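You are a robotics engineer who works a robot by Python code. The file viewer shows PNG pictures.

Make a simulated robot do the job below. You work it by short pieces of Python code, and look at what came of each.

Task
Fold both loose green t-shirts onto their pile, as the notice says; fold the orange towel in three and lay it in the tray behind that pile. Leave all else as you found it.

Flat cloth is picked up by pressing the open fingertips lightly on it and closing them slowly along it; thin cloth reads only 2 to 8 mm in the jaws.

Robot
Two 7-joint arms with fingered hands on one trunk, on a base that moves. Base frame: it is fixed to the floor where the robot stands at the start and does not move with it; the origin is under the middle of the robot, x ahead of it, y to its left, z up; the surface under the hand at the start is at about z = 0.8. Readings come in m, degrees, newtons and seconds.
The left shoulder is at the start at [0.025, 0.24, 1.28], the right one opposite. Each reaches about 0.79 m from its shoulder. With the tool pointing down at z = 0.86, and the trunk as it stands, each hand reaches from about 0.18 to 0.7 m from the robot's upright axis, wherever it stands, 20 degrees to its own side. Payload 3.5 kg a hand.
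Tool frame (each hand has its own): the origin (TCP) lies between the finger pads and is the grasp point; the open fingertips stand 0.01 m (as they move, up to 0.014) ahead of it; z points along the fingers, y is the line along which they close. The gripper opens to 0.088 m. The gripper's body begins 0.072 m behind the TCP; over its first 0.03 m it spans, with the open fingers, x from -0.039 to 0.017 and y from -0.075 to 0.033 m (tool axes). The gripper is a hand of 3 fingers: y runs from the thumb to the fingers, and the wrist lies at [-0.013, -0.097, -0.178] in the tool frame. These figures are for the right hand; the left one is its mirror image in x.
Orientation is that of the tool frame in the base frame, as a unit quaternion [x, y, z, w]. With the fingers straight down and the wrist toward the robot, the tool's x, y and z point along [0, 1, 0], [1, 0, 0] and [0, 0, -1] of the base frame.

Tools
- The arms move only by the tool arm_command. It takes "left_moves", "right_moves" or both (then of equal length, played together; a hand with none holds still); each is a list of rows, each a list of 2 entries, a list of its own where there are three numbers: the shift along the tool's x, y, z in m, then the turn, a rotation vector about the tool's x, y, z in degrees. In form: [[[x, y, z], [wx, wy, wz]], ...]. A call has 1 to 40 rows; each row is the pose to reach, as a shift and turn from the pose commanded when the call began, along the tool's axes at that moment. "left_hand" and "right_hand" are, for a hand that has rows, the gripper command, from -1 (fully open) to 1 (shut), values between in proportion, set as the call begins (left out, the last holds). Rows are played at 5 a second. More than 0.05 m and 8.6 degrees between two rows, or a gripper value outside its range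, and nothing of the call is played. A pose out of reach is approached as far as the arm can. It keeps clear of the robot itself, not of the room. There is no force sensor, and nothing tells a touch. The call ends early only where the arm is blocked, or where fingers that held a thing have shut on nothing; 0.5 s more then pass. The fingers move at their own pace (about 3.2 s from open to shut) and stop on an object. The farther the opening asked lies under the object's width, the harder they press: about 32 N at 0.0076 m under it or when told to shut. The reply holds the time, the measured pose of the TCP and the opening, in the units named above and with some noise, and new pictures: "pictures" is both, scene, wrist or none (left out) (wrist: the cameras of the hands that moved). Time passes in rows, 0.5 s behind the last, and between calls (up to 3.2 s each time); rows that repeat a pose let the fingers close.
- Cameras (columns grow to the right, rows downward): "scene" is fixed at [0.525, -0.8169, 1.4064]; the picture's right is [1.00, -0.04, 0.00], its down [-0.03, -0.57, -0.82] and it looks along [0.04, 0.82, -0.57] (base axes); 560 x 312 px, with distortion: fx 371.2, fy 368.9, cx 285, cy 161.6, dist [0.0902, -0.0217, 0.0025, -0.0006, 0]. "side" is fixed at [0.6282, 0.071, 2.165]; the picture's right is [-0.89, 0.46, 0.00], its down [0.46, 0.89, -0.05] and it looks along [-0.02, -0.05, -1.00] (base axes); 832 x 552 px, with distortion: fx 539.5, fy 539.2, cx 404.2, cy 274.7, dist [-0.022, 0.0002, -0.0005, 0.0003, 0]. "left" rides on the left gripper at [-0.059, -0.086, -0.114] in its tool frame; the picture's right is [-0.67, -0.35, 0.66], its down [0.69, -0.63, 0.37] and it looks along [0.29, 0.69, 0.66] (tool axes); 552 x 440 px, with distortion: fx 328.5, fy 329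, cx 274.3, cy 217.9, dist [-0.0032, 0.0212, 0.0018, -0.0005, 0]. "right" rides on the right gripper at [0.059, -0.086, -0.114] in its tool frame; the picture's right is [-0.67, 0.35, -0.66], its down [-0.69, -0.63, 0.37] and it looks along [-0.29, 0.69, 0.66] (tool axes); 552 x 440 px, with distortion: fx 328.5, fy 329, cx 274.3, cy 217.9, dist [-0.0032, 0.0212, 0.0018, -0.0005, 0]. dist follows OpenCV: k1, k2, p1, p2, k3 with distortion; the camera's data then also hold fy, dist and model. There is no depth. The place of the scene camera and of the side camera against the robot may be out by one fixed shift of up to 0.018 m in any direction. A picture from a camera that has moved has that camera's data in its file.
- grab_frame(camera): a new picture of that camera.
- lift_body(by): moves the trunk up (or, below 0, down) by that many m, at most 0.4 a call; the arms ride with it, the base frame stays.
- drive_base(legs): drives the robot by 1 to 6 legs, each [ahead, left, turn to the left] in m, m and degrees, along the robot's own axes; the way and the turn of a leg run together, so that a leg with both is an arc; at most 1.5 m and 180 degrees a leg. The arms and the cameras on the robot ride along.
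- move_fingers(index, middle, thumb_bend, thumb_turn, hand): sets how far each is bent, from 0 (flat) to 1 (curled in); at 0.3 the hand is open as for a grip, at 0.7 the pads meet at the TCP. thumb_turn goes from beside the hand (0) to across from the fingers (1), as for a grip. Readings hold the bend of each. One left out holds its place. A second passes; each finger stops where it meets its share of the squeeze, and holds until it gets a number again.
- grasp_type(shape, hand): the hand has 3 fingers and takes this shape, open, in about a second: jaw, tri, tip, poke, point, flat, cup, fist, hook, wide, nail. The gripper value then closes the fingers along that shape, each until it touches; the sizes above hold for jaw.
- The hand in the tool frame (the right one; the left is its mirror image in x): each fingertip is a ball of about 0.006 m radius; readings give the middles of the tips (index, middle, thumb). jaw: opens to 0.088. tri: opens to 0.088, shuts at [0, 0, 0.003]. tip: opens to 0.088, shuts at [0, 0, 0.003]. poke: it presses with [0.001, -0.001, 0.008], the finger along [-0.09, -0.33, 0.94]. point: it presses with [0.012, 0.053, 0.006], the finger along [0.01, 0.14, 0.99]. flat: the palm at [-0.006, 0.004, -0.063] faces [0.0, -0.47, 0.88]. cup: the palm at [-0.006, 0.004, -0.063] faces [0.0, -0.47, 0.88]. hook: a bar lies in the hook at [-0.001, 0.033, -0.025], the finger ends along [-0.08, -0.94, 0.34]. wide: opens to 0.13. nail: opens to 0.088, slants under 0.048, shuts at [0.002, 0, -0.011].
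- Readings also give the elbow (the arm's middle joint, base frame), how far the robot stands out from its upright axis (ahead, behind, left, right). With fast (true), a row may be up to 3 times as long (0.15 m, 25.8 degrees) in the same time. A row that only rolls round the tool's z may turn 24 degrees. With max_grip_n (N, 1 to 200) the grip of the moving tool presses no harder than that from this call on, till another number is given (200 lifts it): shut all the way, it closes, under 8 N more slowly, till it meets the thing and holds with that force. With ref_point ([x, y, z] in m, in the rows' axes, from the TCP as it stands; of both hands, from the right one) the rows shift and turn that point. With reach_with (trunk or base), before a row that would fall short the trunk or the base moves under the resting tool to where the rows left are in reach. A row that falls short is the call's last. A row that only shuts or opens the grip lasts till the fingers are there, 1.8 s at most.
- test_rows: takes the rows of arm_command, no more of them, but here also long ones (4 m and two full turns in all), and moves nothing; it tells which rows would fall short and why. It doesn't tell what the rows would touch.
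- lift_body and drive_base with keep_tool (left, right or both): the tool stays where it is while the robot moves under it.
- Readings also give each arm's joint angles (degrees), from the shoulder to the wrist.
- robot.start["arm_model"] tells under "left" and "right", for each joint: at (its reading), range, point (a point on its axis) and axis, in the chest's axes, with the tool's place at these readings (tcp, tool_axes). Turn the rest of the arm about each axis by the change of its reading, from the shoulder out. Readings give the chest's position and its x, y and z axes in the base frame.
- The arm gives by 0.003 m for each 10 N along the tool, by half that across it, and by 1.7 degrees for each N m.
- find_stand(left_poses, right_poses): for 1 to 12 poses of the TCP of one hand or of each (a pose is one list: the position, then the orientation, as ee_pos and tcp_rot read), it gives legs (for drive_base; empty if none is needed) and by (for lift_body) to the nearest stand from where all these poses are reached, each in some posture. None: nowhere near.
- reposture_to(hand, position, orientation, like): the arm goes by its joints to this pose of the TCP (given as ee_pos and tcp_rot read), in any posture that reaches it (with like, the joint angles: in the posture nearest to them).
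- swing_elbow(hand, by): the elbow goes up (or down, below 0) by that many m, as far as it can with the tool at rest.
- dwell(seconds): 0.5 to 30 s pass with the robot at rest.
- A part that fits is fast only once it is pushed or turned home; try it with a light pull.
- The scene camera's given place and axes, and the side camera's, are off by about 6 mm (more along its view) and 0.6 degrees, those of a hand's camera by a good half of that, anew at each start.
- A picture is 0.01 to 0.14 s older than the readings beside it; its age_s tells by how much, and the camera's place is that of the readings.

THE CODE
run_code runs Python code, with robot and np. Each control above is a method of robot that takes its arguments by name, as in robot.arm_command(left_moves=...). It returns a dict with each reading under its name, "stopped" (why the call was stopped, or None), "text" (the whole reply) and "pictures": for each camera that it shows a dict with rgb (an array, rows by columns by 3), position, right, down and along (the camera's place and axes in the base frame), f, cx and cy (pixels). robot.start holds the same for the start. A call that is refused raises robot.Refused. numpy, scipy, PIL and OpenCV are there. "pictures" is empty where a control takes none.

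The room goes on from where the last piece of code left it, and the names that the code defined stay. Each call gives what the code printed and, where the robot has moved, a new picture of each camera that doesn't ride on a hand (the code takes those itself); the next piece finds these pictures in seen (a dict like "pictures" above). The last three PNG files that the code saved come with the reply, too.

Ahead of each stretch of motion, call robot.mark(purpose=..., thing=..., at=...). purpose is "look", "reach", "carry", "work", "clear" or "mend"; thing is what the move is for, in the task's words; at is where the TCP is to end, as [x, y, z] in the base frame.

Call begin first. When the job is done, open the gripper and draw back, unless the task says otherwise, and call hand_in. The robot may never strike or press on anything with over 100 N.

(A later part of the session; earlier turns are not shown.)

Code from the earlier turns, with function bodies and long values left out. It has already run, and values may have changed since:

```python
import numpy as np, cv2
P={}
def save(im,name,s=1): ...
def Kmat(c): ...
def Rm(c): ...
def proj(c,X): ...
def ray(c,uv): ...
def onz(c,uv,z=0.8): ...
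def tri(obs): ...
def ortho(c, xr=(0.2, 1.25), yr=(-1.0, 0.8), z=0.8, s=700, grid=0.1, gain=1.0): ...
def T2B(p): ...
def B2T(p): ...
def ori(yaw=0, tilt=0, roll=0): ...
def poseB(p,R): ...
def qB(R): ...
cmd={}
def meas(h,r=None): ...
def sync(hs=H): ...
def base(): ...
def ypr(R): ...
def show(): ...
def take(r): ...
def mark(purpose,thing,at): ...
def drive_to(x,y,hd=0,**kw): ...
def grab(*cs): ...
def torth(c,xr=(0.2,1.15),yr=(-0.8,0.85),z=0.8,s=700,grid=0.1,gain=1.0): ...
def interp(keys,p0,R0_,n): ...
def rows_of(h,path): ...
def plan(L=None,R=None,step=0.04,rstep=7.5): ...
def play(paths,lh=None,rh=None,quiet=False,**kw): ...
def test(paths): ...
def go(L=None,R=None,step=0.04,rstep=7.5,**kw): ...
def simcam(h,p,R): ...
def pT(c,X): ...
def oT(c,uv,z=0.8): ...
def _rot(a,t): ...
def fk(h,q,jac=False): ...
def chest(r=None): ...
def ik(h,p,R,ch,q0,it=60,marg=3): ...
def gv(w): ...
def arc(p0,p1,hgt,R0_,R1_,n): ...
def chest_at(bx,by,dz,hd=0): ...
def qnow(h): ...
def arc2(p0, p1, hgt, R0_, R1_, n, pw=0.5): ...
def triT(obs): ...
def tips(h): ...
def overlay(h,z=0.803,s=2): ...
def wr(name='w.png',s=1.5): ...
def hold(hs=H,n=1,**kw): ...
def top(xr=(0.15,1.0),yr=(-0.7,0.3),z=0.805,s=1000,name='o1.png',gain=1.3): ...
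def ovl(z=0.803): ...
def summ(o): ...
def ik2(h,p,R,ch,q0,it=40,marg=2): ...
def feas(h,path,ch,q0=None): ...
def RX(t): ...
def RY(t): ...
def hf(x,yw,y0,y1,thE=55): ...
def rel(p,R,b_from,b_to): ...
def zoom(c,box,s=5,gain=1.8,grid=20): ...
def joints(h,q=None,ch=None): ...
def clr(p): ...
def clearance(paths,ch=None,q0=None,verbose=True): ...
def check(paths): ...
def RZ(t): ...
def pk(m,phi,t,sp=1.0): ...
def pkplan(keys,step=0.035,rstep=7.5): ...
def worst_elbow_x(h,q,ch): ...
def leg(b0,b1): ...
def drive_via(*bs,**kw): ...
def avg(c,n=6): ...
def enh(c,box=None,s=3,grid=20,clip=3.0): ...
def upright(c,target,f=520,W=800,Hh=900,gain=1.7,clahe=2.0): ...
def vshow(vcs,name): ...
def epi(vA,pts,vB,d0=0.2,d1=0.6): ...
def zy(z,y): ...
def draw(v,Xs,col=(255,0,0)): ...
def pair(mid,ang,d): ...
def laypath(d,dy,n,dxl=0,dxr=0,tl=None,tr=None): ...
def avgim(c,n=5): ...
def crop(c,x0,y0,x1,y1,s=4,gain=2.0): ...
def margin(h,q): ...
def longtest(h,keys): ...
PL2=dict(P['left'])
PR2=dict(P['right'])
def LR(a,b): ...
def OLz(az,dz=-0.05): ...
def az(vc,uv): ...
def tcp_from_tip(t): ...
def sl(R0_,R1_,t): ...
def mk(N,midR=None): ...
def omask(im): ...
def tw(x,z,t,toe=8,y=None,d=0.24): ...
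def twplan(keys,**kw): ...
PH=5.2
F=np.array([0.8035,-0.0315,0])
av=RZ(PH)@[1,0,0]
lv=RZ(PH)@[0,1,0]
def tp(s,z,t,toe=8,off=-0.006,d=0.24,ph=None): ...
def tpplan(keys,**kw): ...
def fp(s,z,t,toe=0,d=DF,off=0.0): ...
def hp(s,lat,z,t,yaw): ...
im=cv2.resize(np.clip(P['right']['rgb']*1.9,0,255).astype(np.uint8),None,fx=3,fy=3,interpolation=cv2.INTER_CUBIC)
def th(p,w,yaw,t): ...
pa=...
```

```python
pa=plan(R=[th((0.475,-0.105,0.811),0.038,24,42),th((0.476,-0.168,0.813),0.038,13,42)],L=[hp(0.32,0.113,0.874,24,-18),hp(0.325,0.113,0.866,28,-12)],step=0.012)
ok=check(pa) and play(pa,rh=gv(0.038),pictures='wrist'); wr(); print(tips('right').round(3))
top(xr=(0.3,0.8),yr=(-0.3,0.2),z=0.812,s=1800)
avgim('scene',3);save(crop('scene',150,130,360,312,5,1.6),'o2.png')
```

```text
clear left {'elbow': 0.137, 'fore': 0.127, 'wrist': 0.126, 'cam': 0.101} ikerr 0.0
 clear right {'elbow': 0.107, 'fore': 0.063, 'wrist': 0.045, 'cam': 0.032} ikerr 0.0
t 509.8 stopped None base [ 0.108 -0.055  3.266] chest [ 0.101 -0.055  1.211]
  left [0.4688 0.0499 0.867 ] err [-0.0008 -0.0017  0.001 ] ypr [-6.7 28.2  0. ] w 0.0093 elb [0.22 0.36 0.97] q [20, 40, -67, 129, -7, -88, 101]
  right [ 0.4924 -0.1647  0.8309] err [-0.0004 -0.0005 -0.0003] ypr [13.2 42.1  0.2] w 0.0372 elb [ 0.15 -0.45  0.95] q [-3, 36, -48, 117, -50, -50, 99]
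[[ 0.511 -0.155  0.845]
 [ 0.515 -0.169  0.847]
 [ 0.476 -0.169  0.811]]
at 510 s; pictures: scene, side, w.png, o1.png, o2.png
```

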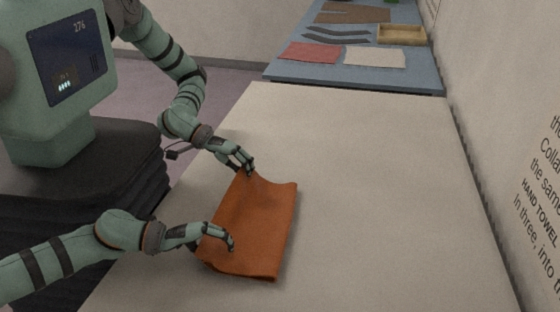

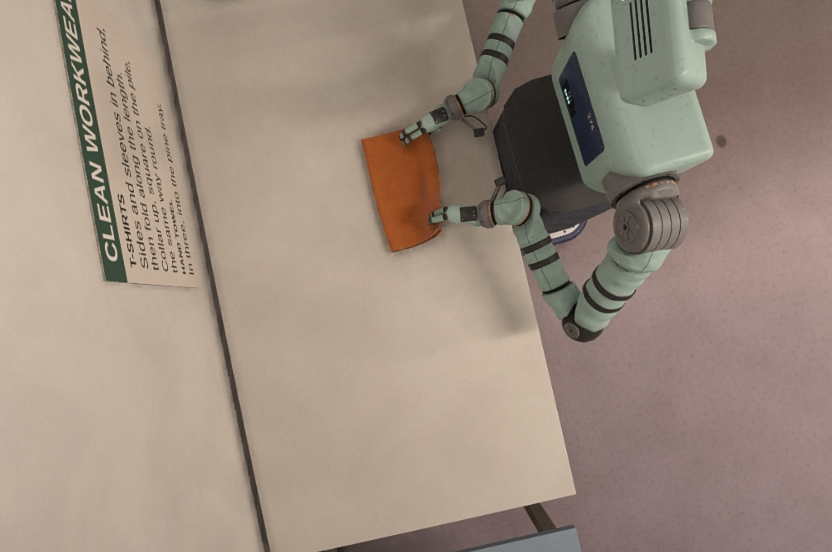

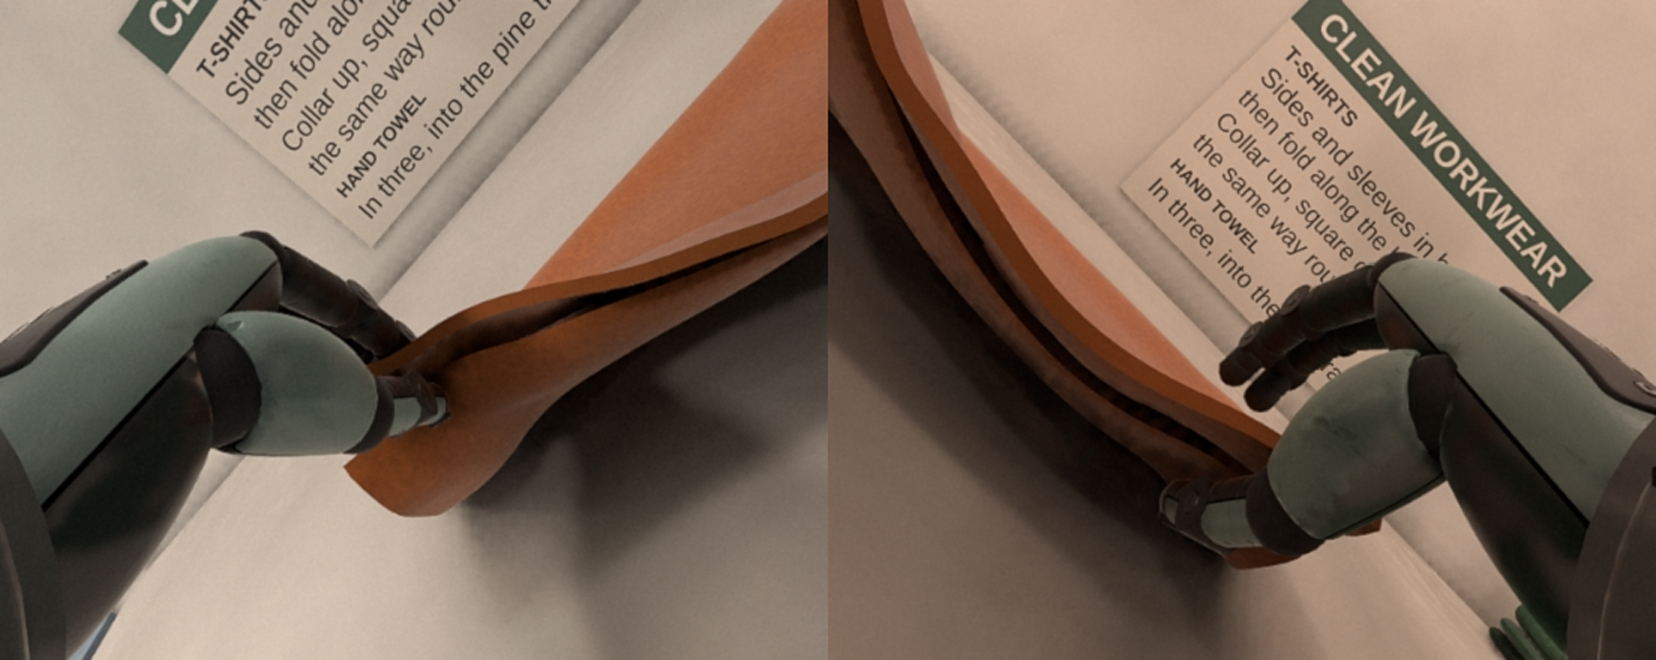

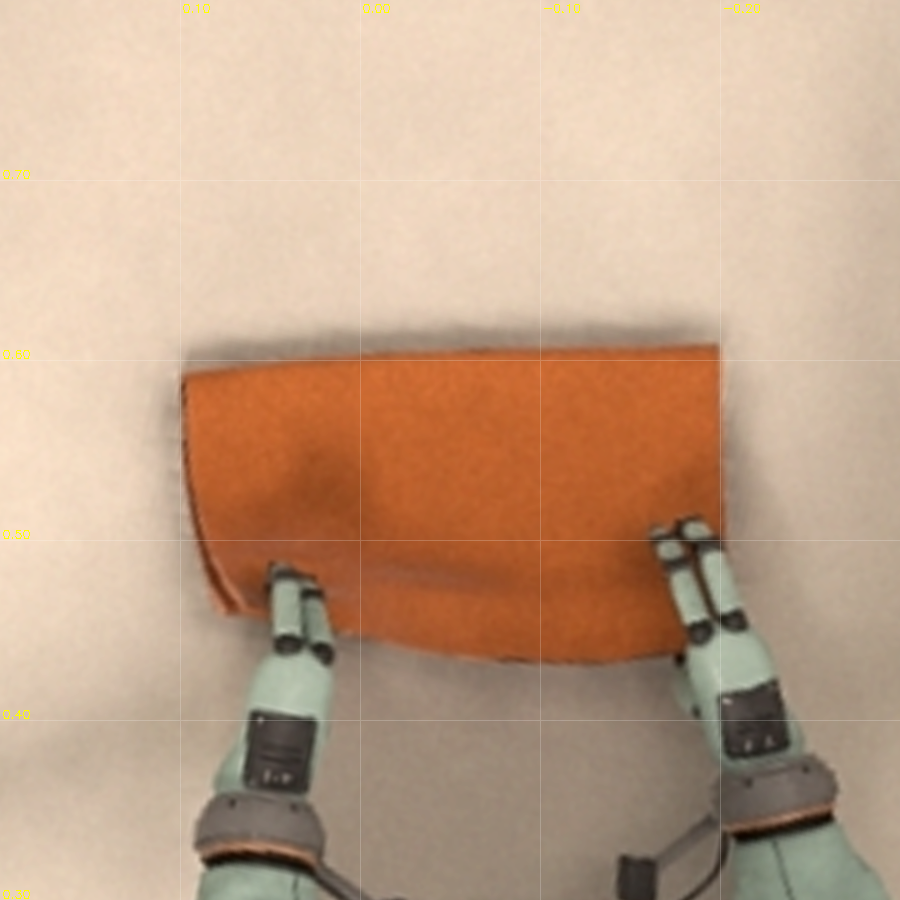

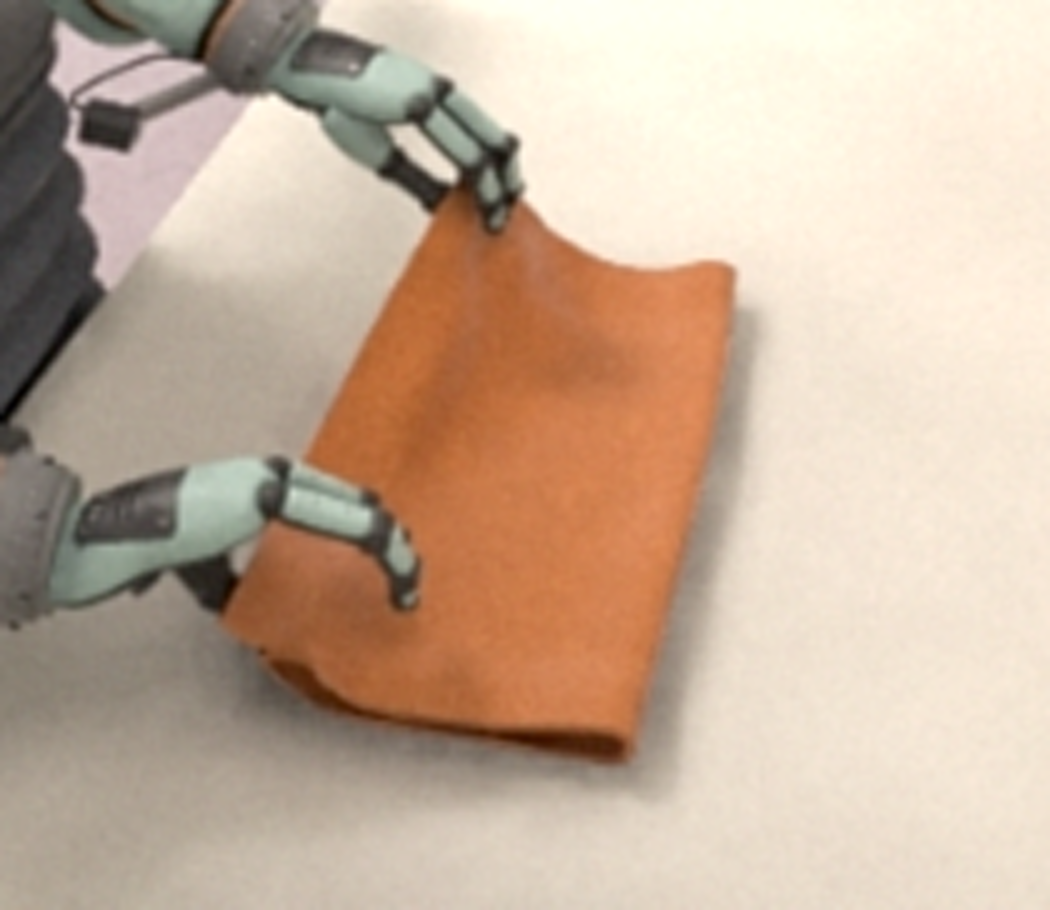

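```python
pa={'right':interp([((0.477,-0.169,0.828),ori(13,40))],*cmd['right'],[7])}
play(pa,rh=1,quiet=True); hold(('right',),rh=1)
mark('carry','orange towel',(0.43,-0.985,0.835))
pa=plan(L=[((0.50,0.051,0.92),ori(-8,24)),((0.555,0.051,0.985),ori(-8,18)),((0.575,0.051,1.04),ori(-8,15))],
        R=[((0.512,-0.17,0.895),ori(11,30)),((0.558,-0.17,0.962),ori(9,20)),((0.575,-0.17,1.018),ori(8,15))],step=0.022)
check(pa) and play(pa,pictures='wrist'); wr()
avgim('scene',3);save(crop('scene',170,70,360,280,5,1.6),'o2.png')
```

```text
t 512.1 stopped None base [ 0.108 -0.055  3.266] chest [ 0.101 -0.055  1.211]
  left [0.4688 0.0499 0.867 ] err [-0.0008 -0.0017  0.001 ] ypr [-6.7 28.2  0. ] w 0.0093 elb [0.22 0.36 0.97] q [20, 40, -67, 129, -7, -88, 101]
  right [ 0.477  -0.1693  0.8281] err [ 0.     -0.0003  0.0001] ypr [13.2 39.9  0.3] w 0.0 elb [ 0.14 -0.46  0.96] q [-5, 37, -48, 120, -47, -51, 97]
 clear left {'elbow': 0.14, 'fore': 0.14, 'wrist': 0.142, 'cam': 0.117} ikerr 0.0
 clear right {'elbow': 0.105, 'fore': 0.089, 'wrist': 0.075, 'cam': 0.058} ikerr 0.0
t 514.8 stopped None base [ 0.108 -0.055  3.266] chest [ 0.103 -0.055  1.211]
  left [0.5744 0.0491 1.0407] err [-0.0006 -0.0019  0.0007] ypr [-7.9 15.3  0.4] w 0.009 elb [0.35 0.31 1.04] q [47, 32, -37, 127, 58, -118, 91]
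  right [ 0.5756 -0.1704  1.018 ] err [ 0.0006 -0.0004 -0.    ] ypr [ 8.1 15.   0.3] w 0.0 elb [ 0.32 -0.38  0.97] q [30, 23, -20, 132, 50, -122, 76]
at 516 s; pictures: scene, side, w.png, o2.png
```

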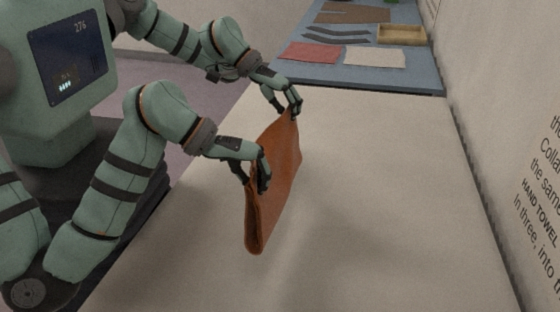

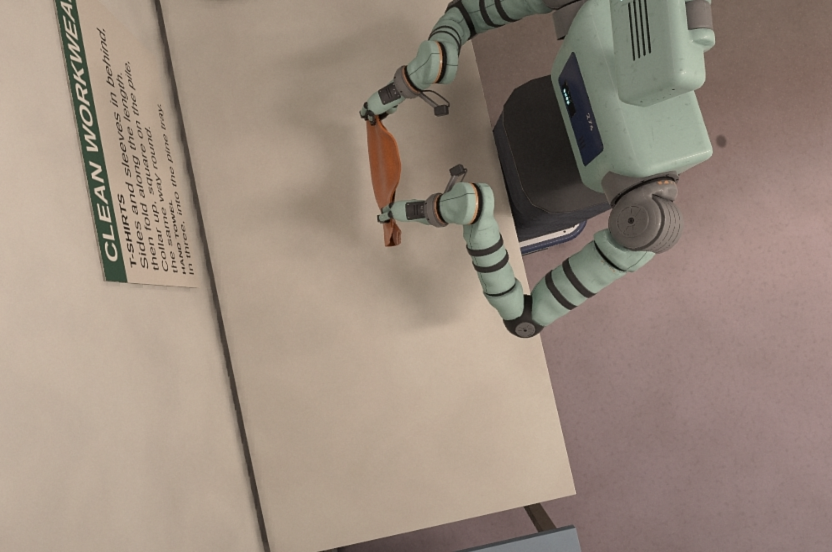

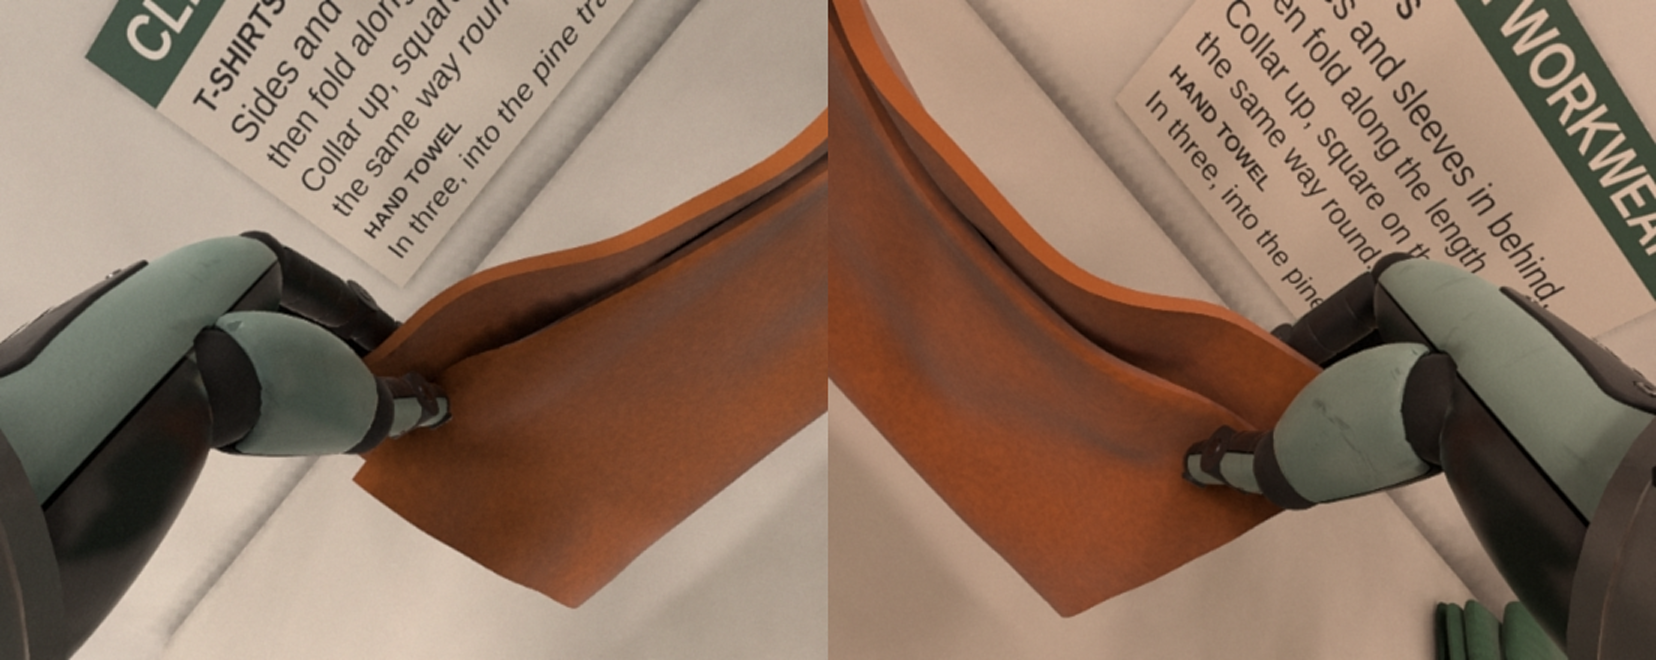

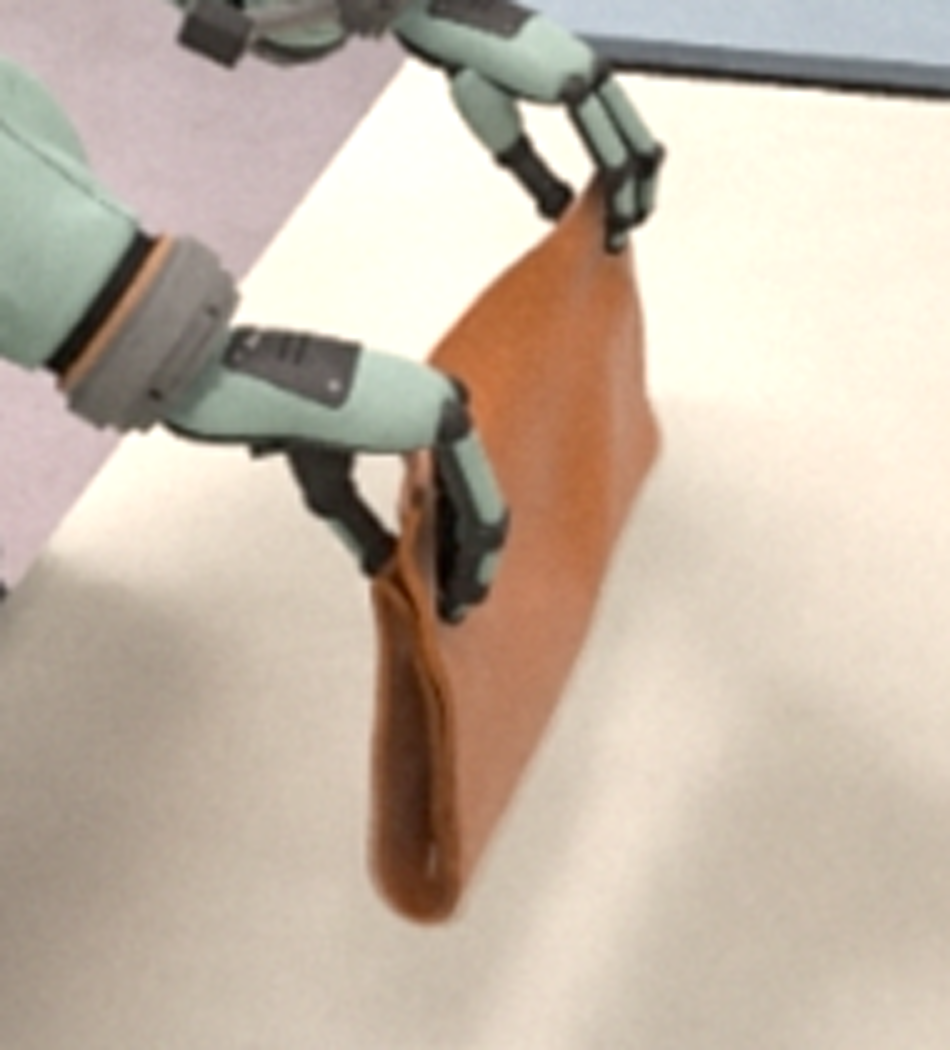

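```python
grab('left','right','scene')
cl=triT([(P['left'],(575/1.5,607/1.5)),(P['scene'],(300,160))]); cr=triT([(P['right'],((1066-828)/1.5,617/1.5)),(P['scene'],(254,254))])
print(cl,cr); print(cl[0]-meas('left')[0],cr[0]-meas('right')[0])
for z in(0.87,0.88,0.89): print(z,oT(P['left'],(575/1.5,607/1.5),z).round(3),oT(P['right'],((1066-828)/1.5,617/1.5),z).round(3))
print('tray floor corner',[oT(PL2,(250/1.5,650/1.5),z).round(3) for z in(0.804,0.81)],[oT(PR2,((1180-828)/1.5,92/1.5),z).round(3) for z in(0.804,0.81)])
```

```text
(array([0.5903, 0.0997, 0.8854]), [array([-1.1, -0.4]), array([-0.3,  0.2])]) (array([ 0.5689, -0.2114,  0.8858]), [array([-1.6,  9.2]), array([ 2.5, -1.2])])
[ 0.0159  0.0506 -0.1553] [-0.0067 -0.041  -0.1322]
0.87 [0.598 0.105 0.87 ] [ 0.582 -0.215  0.87 ]
0.88 [0.593 0.101 0.88 ] [ 0.577 -0.211  0.88 ]
0.89 [0.587 0.097 0.89 ] [ 0.571 -0.207  0.89 ]
tray floor corner [array([ 0.369, -0.705,  0.804]), array([ 0.374, -0.712,  0.81 ])] [array([ 0.585, -0.707,  0.804]), array([ 0.589, -0.713,  0.81 ])]
at 517 s; pictures: none, as the robot has not moved
```

```python
TC=np.array([0.492,-0.873,0]); TA=RZ(3.2)@[1,0,0]; TL=RZ(3.2)@[0,1,0]
def tr(uL,zL,uR,zR,t,toe=8,v=-0.007):
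    return (TC+uL*TA+(v+0.11)*TL+[0,0,zL],RZ(3.2)@ori(-toe,t)),(TC+uR*TA+(v-0.11)*TL+[0,0,zR],RZ(3.2)@ori(toe,t))
def trplan(keys,**kw):
    ps=[tr(*k) for k in keys]; return plan(L=[p[0] for p in ps],R=[p[1] for p in ps],**kw)
r=drive_to(0.02,-0.87,3.2); print(r['stopped']); show()
pa=trplan([(0.06,1.025,0.06,1.003,10),(0.078,0.985,0.078,0.963,8)],step=0.02)
check(pa) and play(pa,pictures='wrist'); wr()
```

```text
None
t 521.0 stopped None base [ 0.033 -0.863  4.966] chest [ 0.026 -0.862  1.211]
  left [ 0.4942 -0.7462  1.0405] err [0. 0. 0.] ypr [-6.5 14.8  0.1] w 0.009 elb [ 0.27 -0.49  1.04] q [47, 32, -36, 127, 59, -118, 91]
  right [ 0.5013 -0.9662  1.0181] err [0. 0. 0.] ypr [ 9.5 15.   0.1] w 0.0 elb [ 0.25 -1.18  0.97] q [29, 24, -20, 132, 50, -122, 76]
 clear left {'elbow': 0.196, 'fore': 0.203, 'wrist': 0.261, 'cam': 0.225} ikerr 0.0
 clear right {'elbow': 0.13, 'fore': 0.16, 'wrist': 0.239, 'cam': 0.204} ikerr 0.0
t 523.4 stopped None base [ 0.033 -0.863  4.966] chest [ 0.026 -0.864  1.211]
  left [ 0.5631 -0.767   0.9853] err [-0.001  -0.0012  0.0003] ypr [-4.8  8.   0.1] w 0.0065 elb [ 0.29 -0.52  1.05] q [52, 26, -40, 104, 53, -104, 82]
  right [ 0.576  -0.9865  0.9631] err [-0.0004 -0.001   0.0001] ypr [11.1  8.2  0. ] w 0.0 elb [ 0.27 -1.19  0.99] q [33, 27, -19, 111, 49, -102, 62]
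at 524 s; pictures: scene, side, w.png
```

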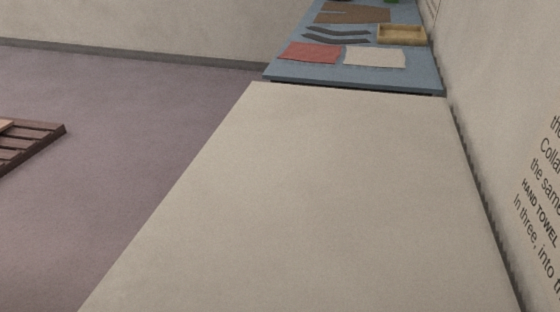

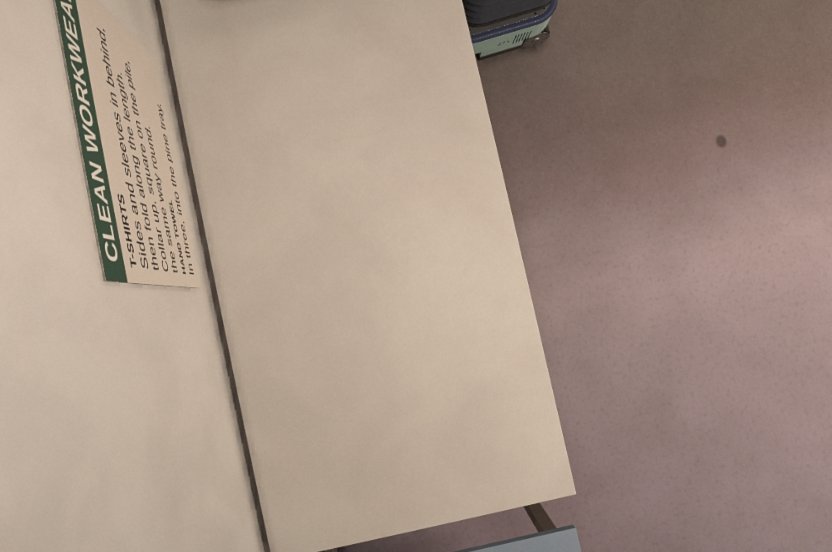

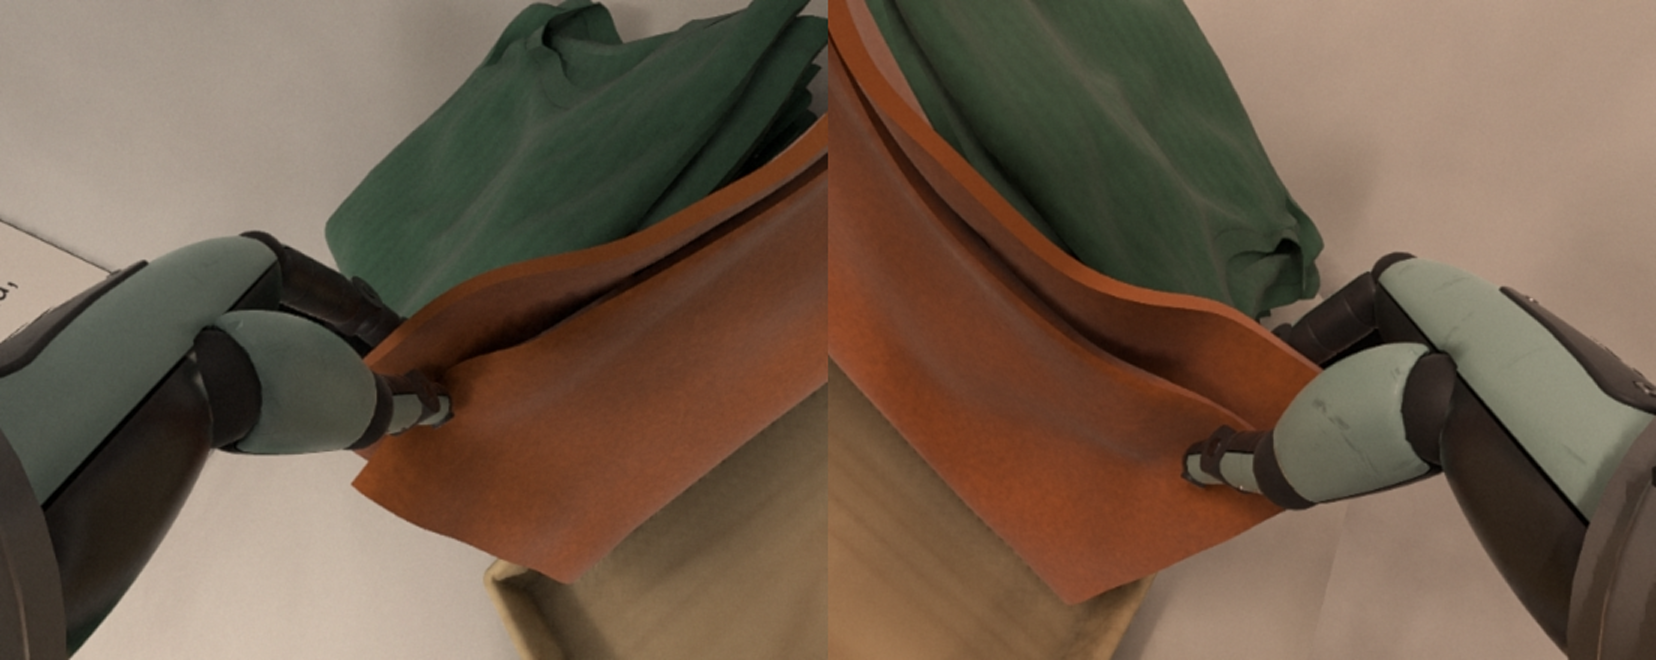

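```python
print(cmd)
wr()
```

```text
{'left': (array([ 0.5641, -0.7658,  0.985 ]), array([[ 0.0837,  0.9868,  0.1387],
       [ 0.9965, -0.0829, -0.0116],
       [ 0.    ,  0.1392, -0.9903]])), 'right': (array([ 0.5764, -0.9855,  0.963 ]), array([[-0.1942,  0.9714,  0.1365],
       [ 0.981 ,  0.1923,  0.027 ],
       [-0.    ,  0.1392, -0.9903]]))}
at 524 s; pictures: w.png
```

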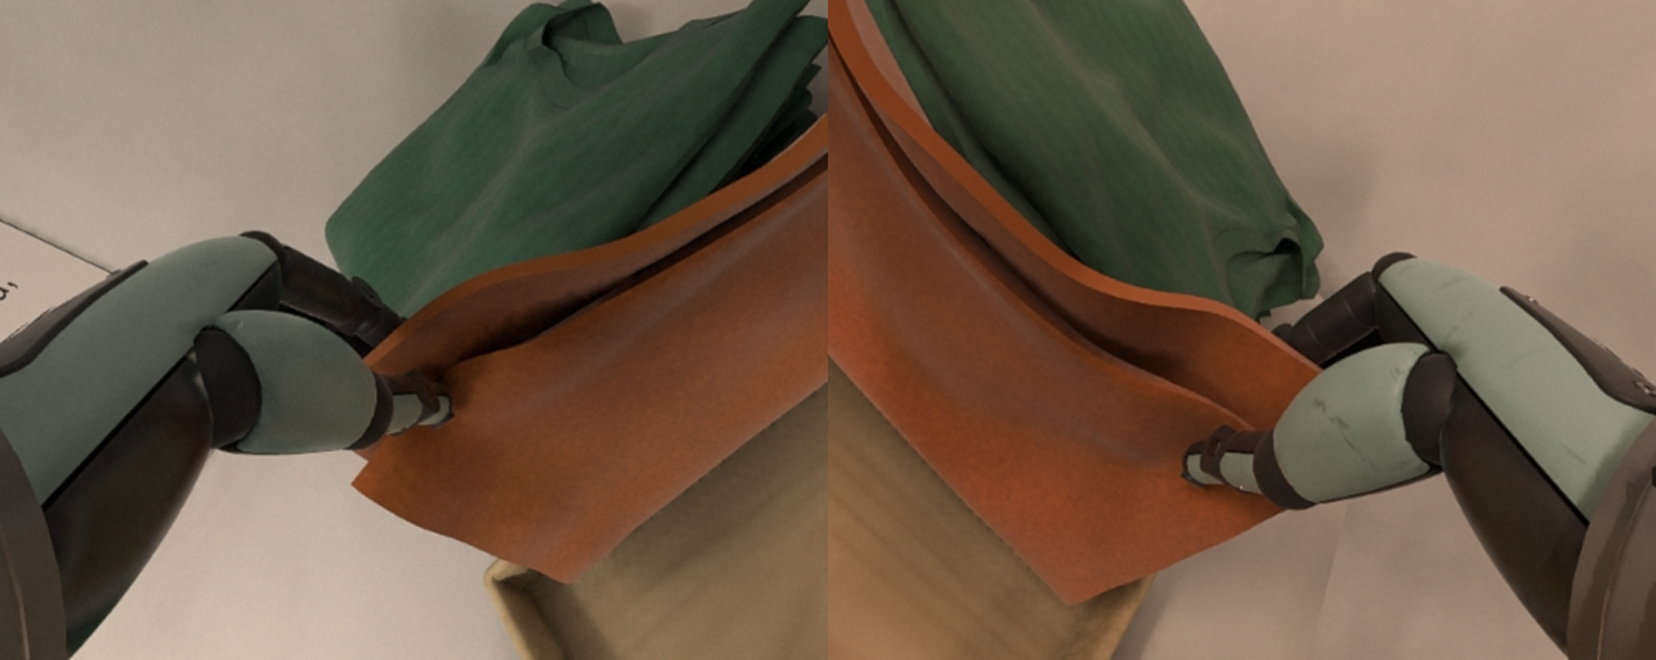

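```python
pa=trplan([(0.08,0.962,0.08,0.939,8),(0.03,0.93,0.04,0.909,14),(-0.025,0.885,-0.008,0.87,20),(-0.055,0.848,-0.032,0.845,25)],step=0.02)
print(len(pa['left']))
mark('carry','orange towel',pa['right'][-1][0])
ok=check(pa); print(ok)
if ok:
    play(pa,pictures='wrist'); wr()
    print(tips('left'),tips('right'))
```

```text
12
 clear left {'elbow': 0.146, 'fore': 0.114, 'wrist': 0.094, 'cam': 0.06} ikerr 0.0
 clear right {'elbow': 0.124, 'fore': 0.1, 'wrist': 0.08, 'cam': 0.052} ikerr 0.0
True
t 527.7 stopped None base [ 0.033 -0.863  4.966] chest [ 0.024 -0.864  1.211]
  left [ 0.4312 -0.7742  0.8487] err [-0.0002 -0.001   0.0007] ypr [-4.9 24.8 -0. ] w 0.0059 elb [ 0.16 -0.48  0.96] q [25, 32, -64, 119, -1, -85, 97]
  right [ 0.4659 -0.9925  0.8456] err [-0.0007 -0.0009  0.0006] ypr [11.3 25.   0.2] w 0.0 elb [ 0.1  -1.24  0.94] q [1, 30, -32, 122, -1, -60, 63]
[[ 0.4513 -0.7809  0.8527]
 [ 0.4503 -0.7663  0.8545]
 [ 0.4374 -0.7757  0.8519]] [[ 0.4695 -0.9866  0.8441]
 [ 0.4742 -1.0001  0.8438]
 [ 0.4589 -0.9938  0.8377]]
at 528 s; pictures: scene, side, w.png
```

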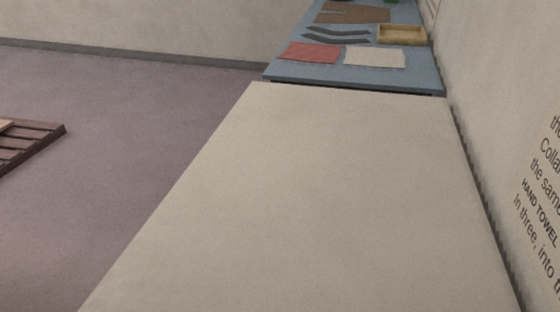

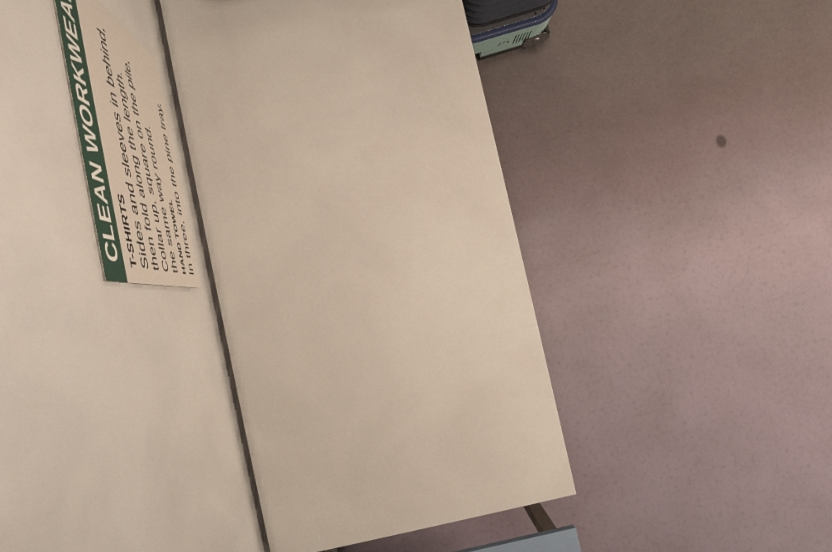

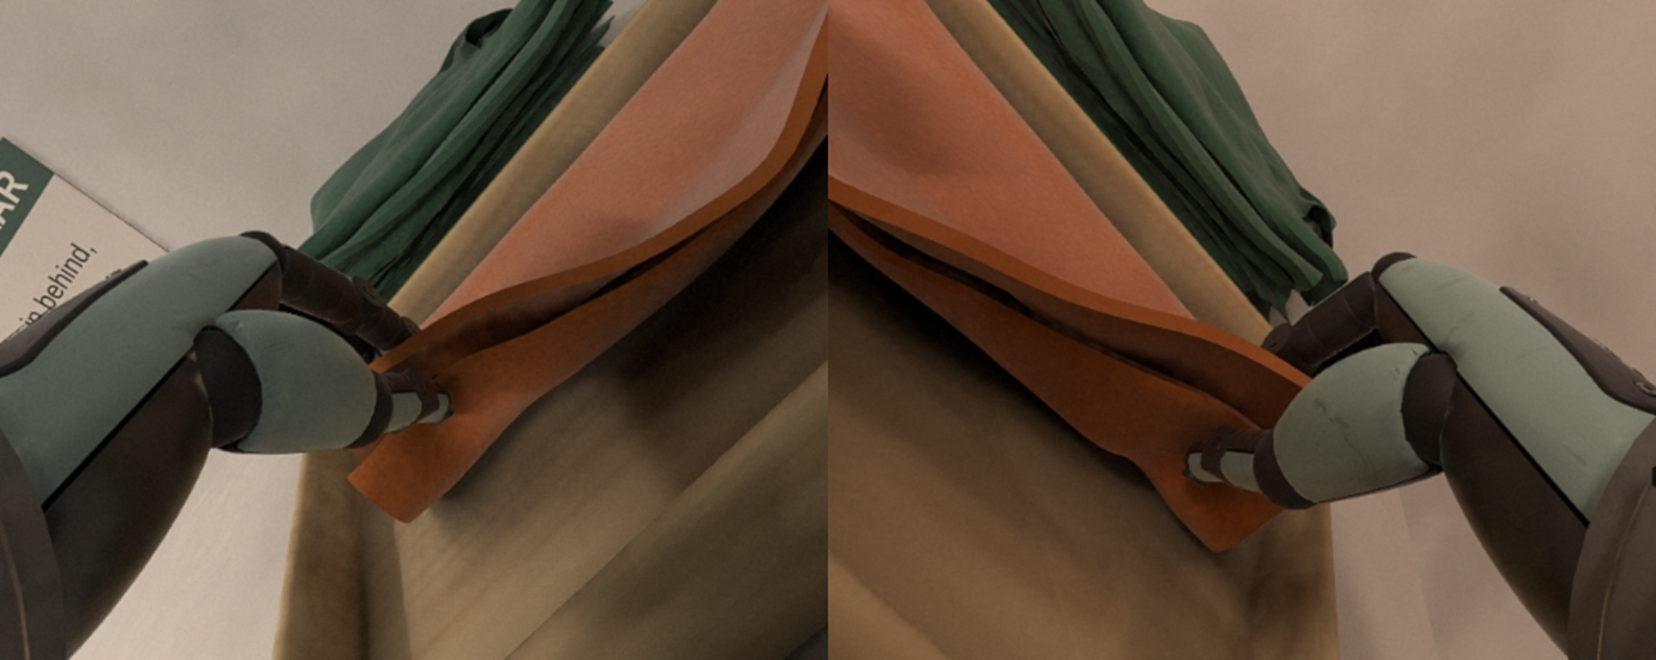

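```python
keys=[(-0.075,0.856,-0.055,0.853,25),(-0.10,0.875,-0.085,0.872,25),(-0.11,0.93,-0.105,0.93,20),(-0.10,1.03,-0.10,1.03,2)]
pa=trplan(keys,step=[0.015,0.02,0.03,0.04])
ok=check(pa); print(ok)
if ok:
    mark('clear','orange towel',pa['right'][-1][0])
    hold(lh=gv(0.035),rh=gv(0.035))
    pa=trplan(keys,step=[0.015,0.02,0.03,0.04])
    play(pa,pictures='wrist'); wr()
```

```text
clear left {'elbow': 0.133, 'fore': 0.121, 'wrist': 0.102, 'cam': 0.067} ikerr 0.0011
 clear right {'elbow': 0.134, 'fore': 0.108, 'wrist': 0.086, 'cam': 0.057} ikerr 0.0282
right hand would fall short: row 7, 8, 9, 10 (row 7: joint 4 at its end (1 is at the shoulder); short by 0.009 m and 1.0 degrees; another posture of the arm reaches the last pose; with reach_with the robot looks for a place from which the rows are in reach)
left 
False
at 528 s; pictures: scene, side
```

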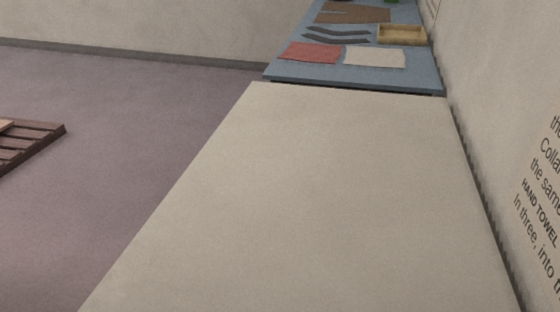

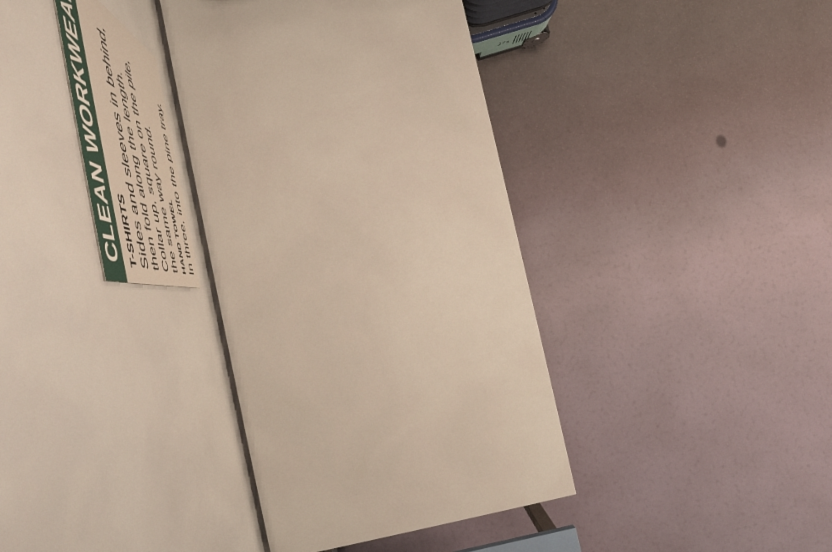

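```python
for keys in ([(-0.075,0.856,-0.055,0.853,25),(-0.095,0.875,-0.08,0.872,22),(-0.09,0.93,-0.08,0.93,10),(-0.06,1.03,-0.05,1.03,-5)],
             [(-0.075,0.856,-0.055,0.853,25),(-0.095,0.875,-0.08,0.872,22),(-0.08,0.93,-0.07,0.93,8),(-0.04,1.02,-0.03,1.02,-8)],
             [(-0.075,0.856,-0.055,0.853,25),(-0.095,0.875,-0.08,0.872,22),(-0.08,0.93,-0.07,0.93,8),(-0.02,1.02,-0.02,1.02,0)]):
    pa=trplan(keys,step=[0.015,0.02,0.03,0.04])
    print(check(pa))
```

```text
clear left {'elbow': 0.123, 'fore': 0.121, 'wrist': 0.102, 'cam': 0.067} ikerr 0.0107
 clear right {'elbow': 0.104, 'fore': 0.108, 'wrist': 0.086, 'cam': 0.057} ikerr 0.0
True
 clear left {'elbow': 0.121, 'fore': 0.121, 'wrist': 0.102, 'cam': 0.067} ikerr 0.0071
 clear right {'elbow': 0.103, 'fore': 0.108, 'wrist': 0.086, 'cam': 0.057} ikerr 0.0
True
 clear left {'elbow': 0.123, 'fore': 0.121, 'wrist': 0.102, 'cam': 0.067} ikerr 0.0
 clear right {'elbow': 0.1, 'fore': 0.108, 'wrist': 0.086, 'cam': 0.057} ikerr 0.0003
True
at 528 s; pictures: scene, side
```

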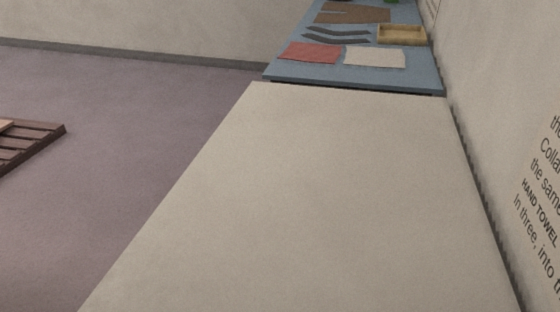

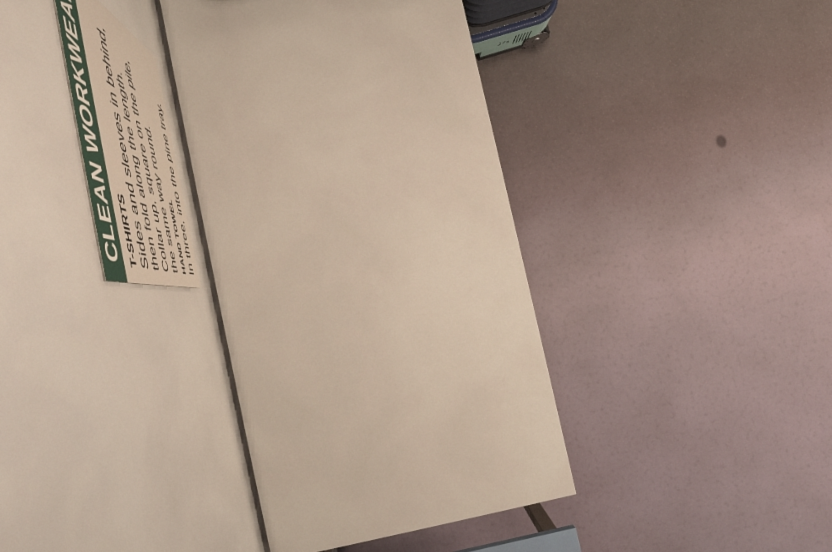

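```python
keys=[(-0.075,0.856,-0.055,0.853,25),(-0.095,0.875,-0.08,0.872,22),(-0.09,0.93,-0.08,0.93,10),(-0.06,1.03,-0.05,1.03,-5)]
pa=trplan(keys,step=[0.015,0.02,0.03,0.04])
mark('clear','orange towel',pa['right'][-1][0])
hold(lh=gv(0.035),rh=gv(0.035))
pa=trplan(keys,step=[0.015,0.02,0.03,0.04])
play(pa,pictures='wrist'); wr()
```

```text
t 528.9 stopped None base [ 0.033 -0.863  4.966] chest [ 0.024 -0.864  1.211]
  left [ 0.4312 -0.7742  0.8488] err [-0.0002 -0.001   0.0008] ypr [-4.8 24.9  0. ] w 0.036 elb [ 0.16 -0.48  0.96] q [25, 32, -64, 119, -1, -86, 97]
  right [ 0.4659 -0.9926  0.8457] err [-0.0007 -0.001   0.0007] ypr [11.3 25.   0.2] w 0.0363 elb [ 0.1  -1.24  0.94] q [1, 30, -32, 122, -1, -60, 63]
t 532.6 stopped None base [ 0.033 -0.863  4.966] chest [ 0.026 -0.864  1.211]
  left [ 0.4261 -0.7754  1.0291] err [-0.0002 -0.0019 -0.0009] ypr [-4.9 -4.8 -0.1] w 0.0353 elb [ 0.32 -0.48  1.14] q [69, 41, -55, 128, 94, -125, 122]
  right [ 0.4483 -0.9945  1.0299] err [-0.0003 -0.0019 -0.0001] ypr [11.5 -4.7  0.3] w 0.036 elb [ 0.29 -1.21  1.02] q [38, 33, -18, 134, 107, -161, 116]
at 533 s; pictures: scene, side, w.png
```

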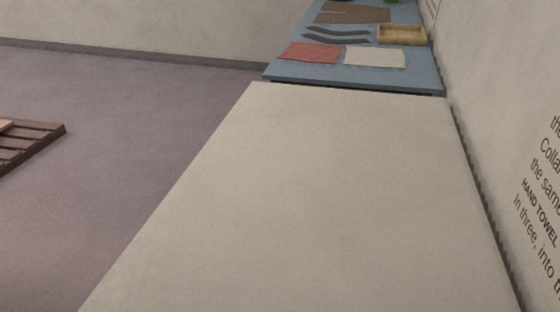

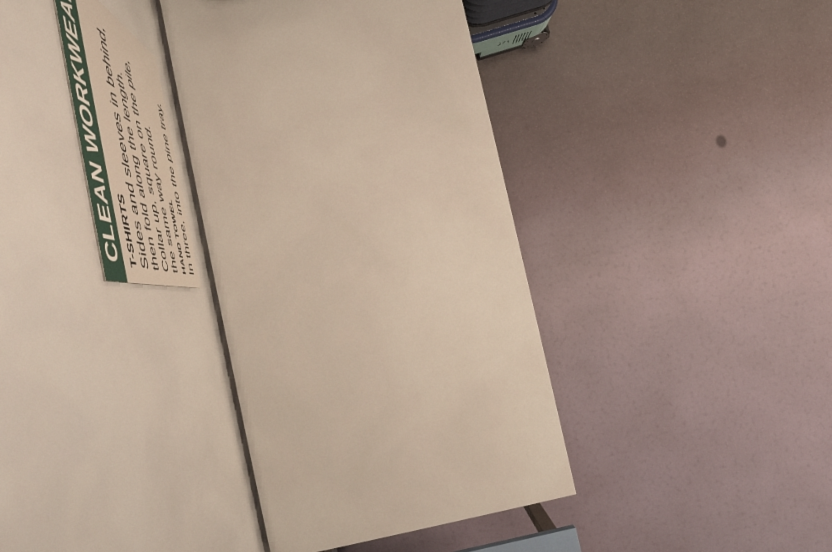

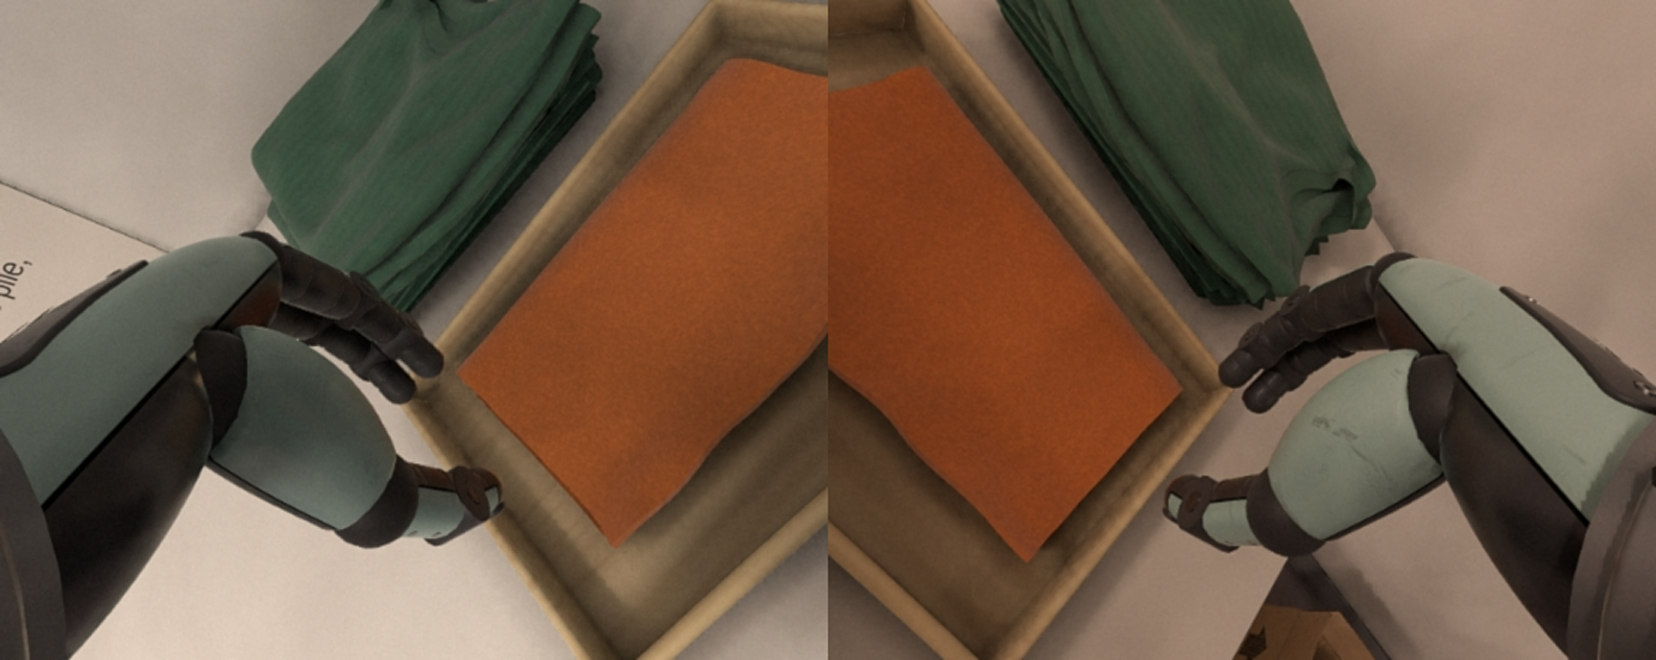

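```python
L=lambda x,y:(x/1.5,y/1.5)
Rr=lambda x,y:((x-828)/1.5,y/1.5)
for z in (0.815,0.825):
    print(z,[oT(P['left'],L(*u),z).round(3) for u in [(459,376),(616,547),(735,59),(720,440),(826,335)]])
    print(z,[oT(P['right'],Rr(*u),z).round(3) for u in [(1181,391),(1027,562),(922,68),(885,415),(830,368)]])
a=torth(P['left'],(0.33,0.70),(-1.12,-0.63),0.82,1400,1.3); b=torth(P['right'],(0.33,0.70),(-1.12,-0.63),0.82,1400,1.3)
save(np.hstack([a,b]),'o.png',1)
```

```text
0.815 [array([ 0.574, -0.728,  0.815]), array([ 0.406, -0.74 ,  0.815]), array([ 0.584, -1.033,  0.815]), array([ 0.412, -0.828,  0.815]), array([ 0.417, -0.906,  0.815])]
0.815 [array([ 0.585, -1.027,  0.815]), array([ 0.425, -1.035,  0.815]), array([ 0.577, -0.727,  0.815]), array([ 0.421, -0.918,  0.815]), array([ 0.417, -0.882,  0.815])]
0.825 [array([ 0.567, -0.731,  0.825]), array([ 0.404, -0.742,  0.825]), array([ 0.577, -1.027,  0.825]), array([ 0.41 , -0.827,  0.825]), array([ 0.414, -0.904,  0.825])]
0.825 [array([ 0.578, -1.025,  0.825]), array([ 0.424, -1.033,  0.825]), array([ 0.571, -0.733,  0.825]), array([ 0.42 , -0.919,  0.825]), array([ 0.416, -0.884,  0.825])]
at 533 s; pictures: o.png
```

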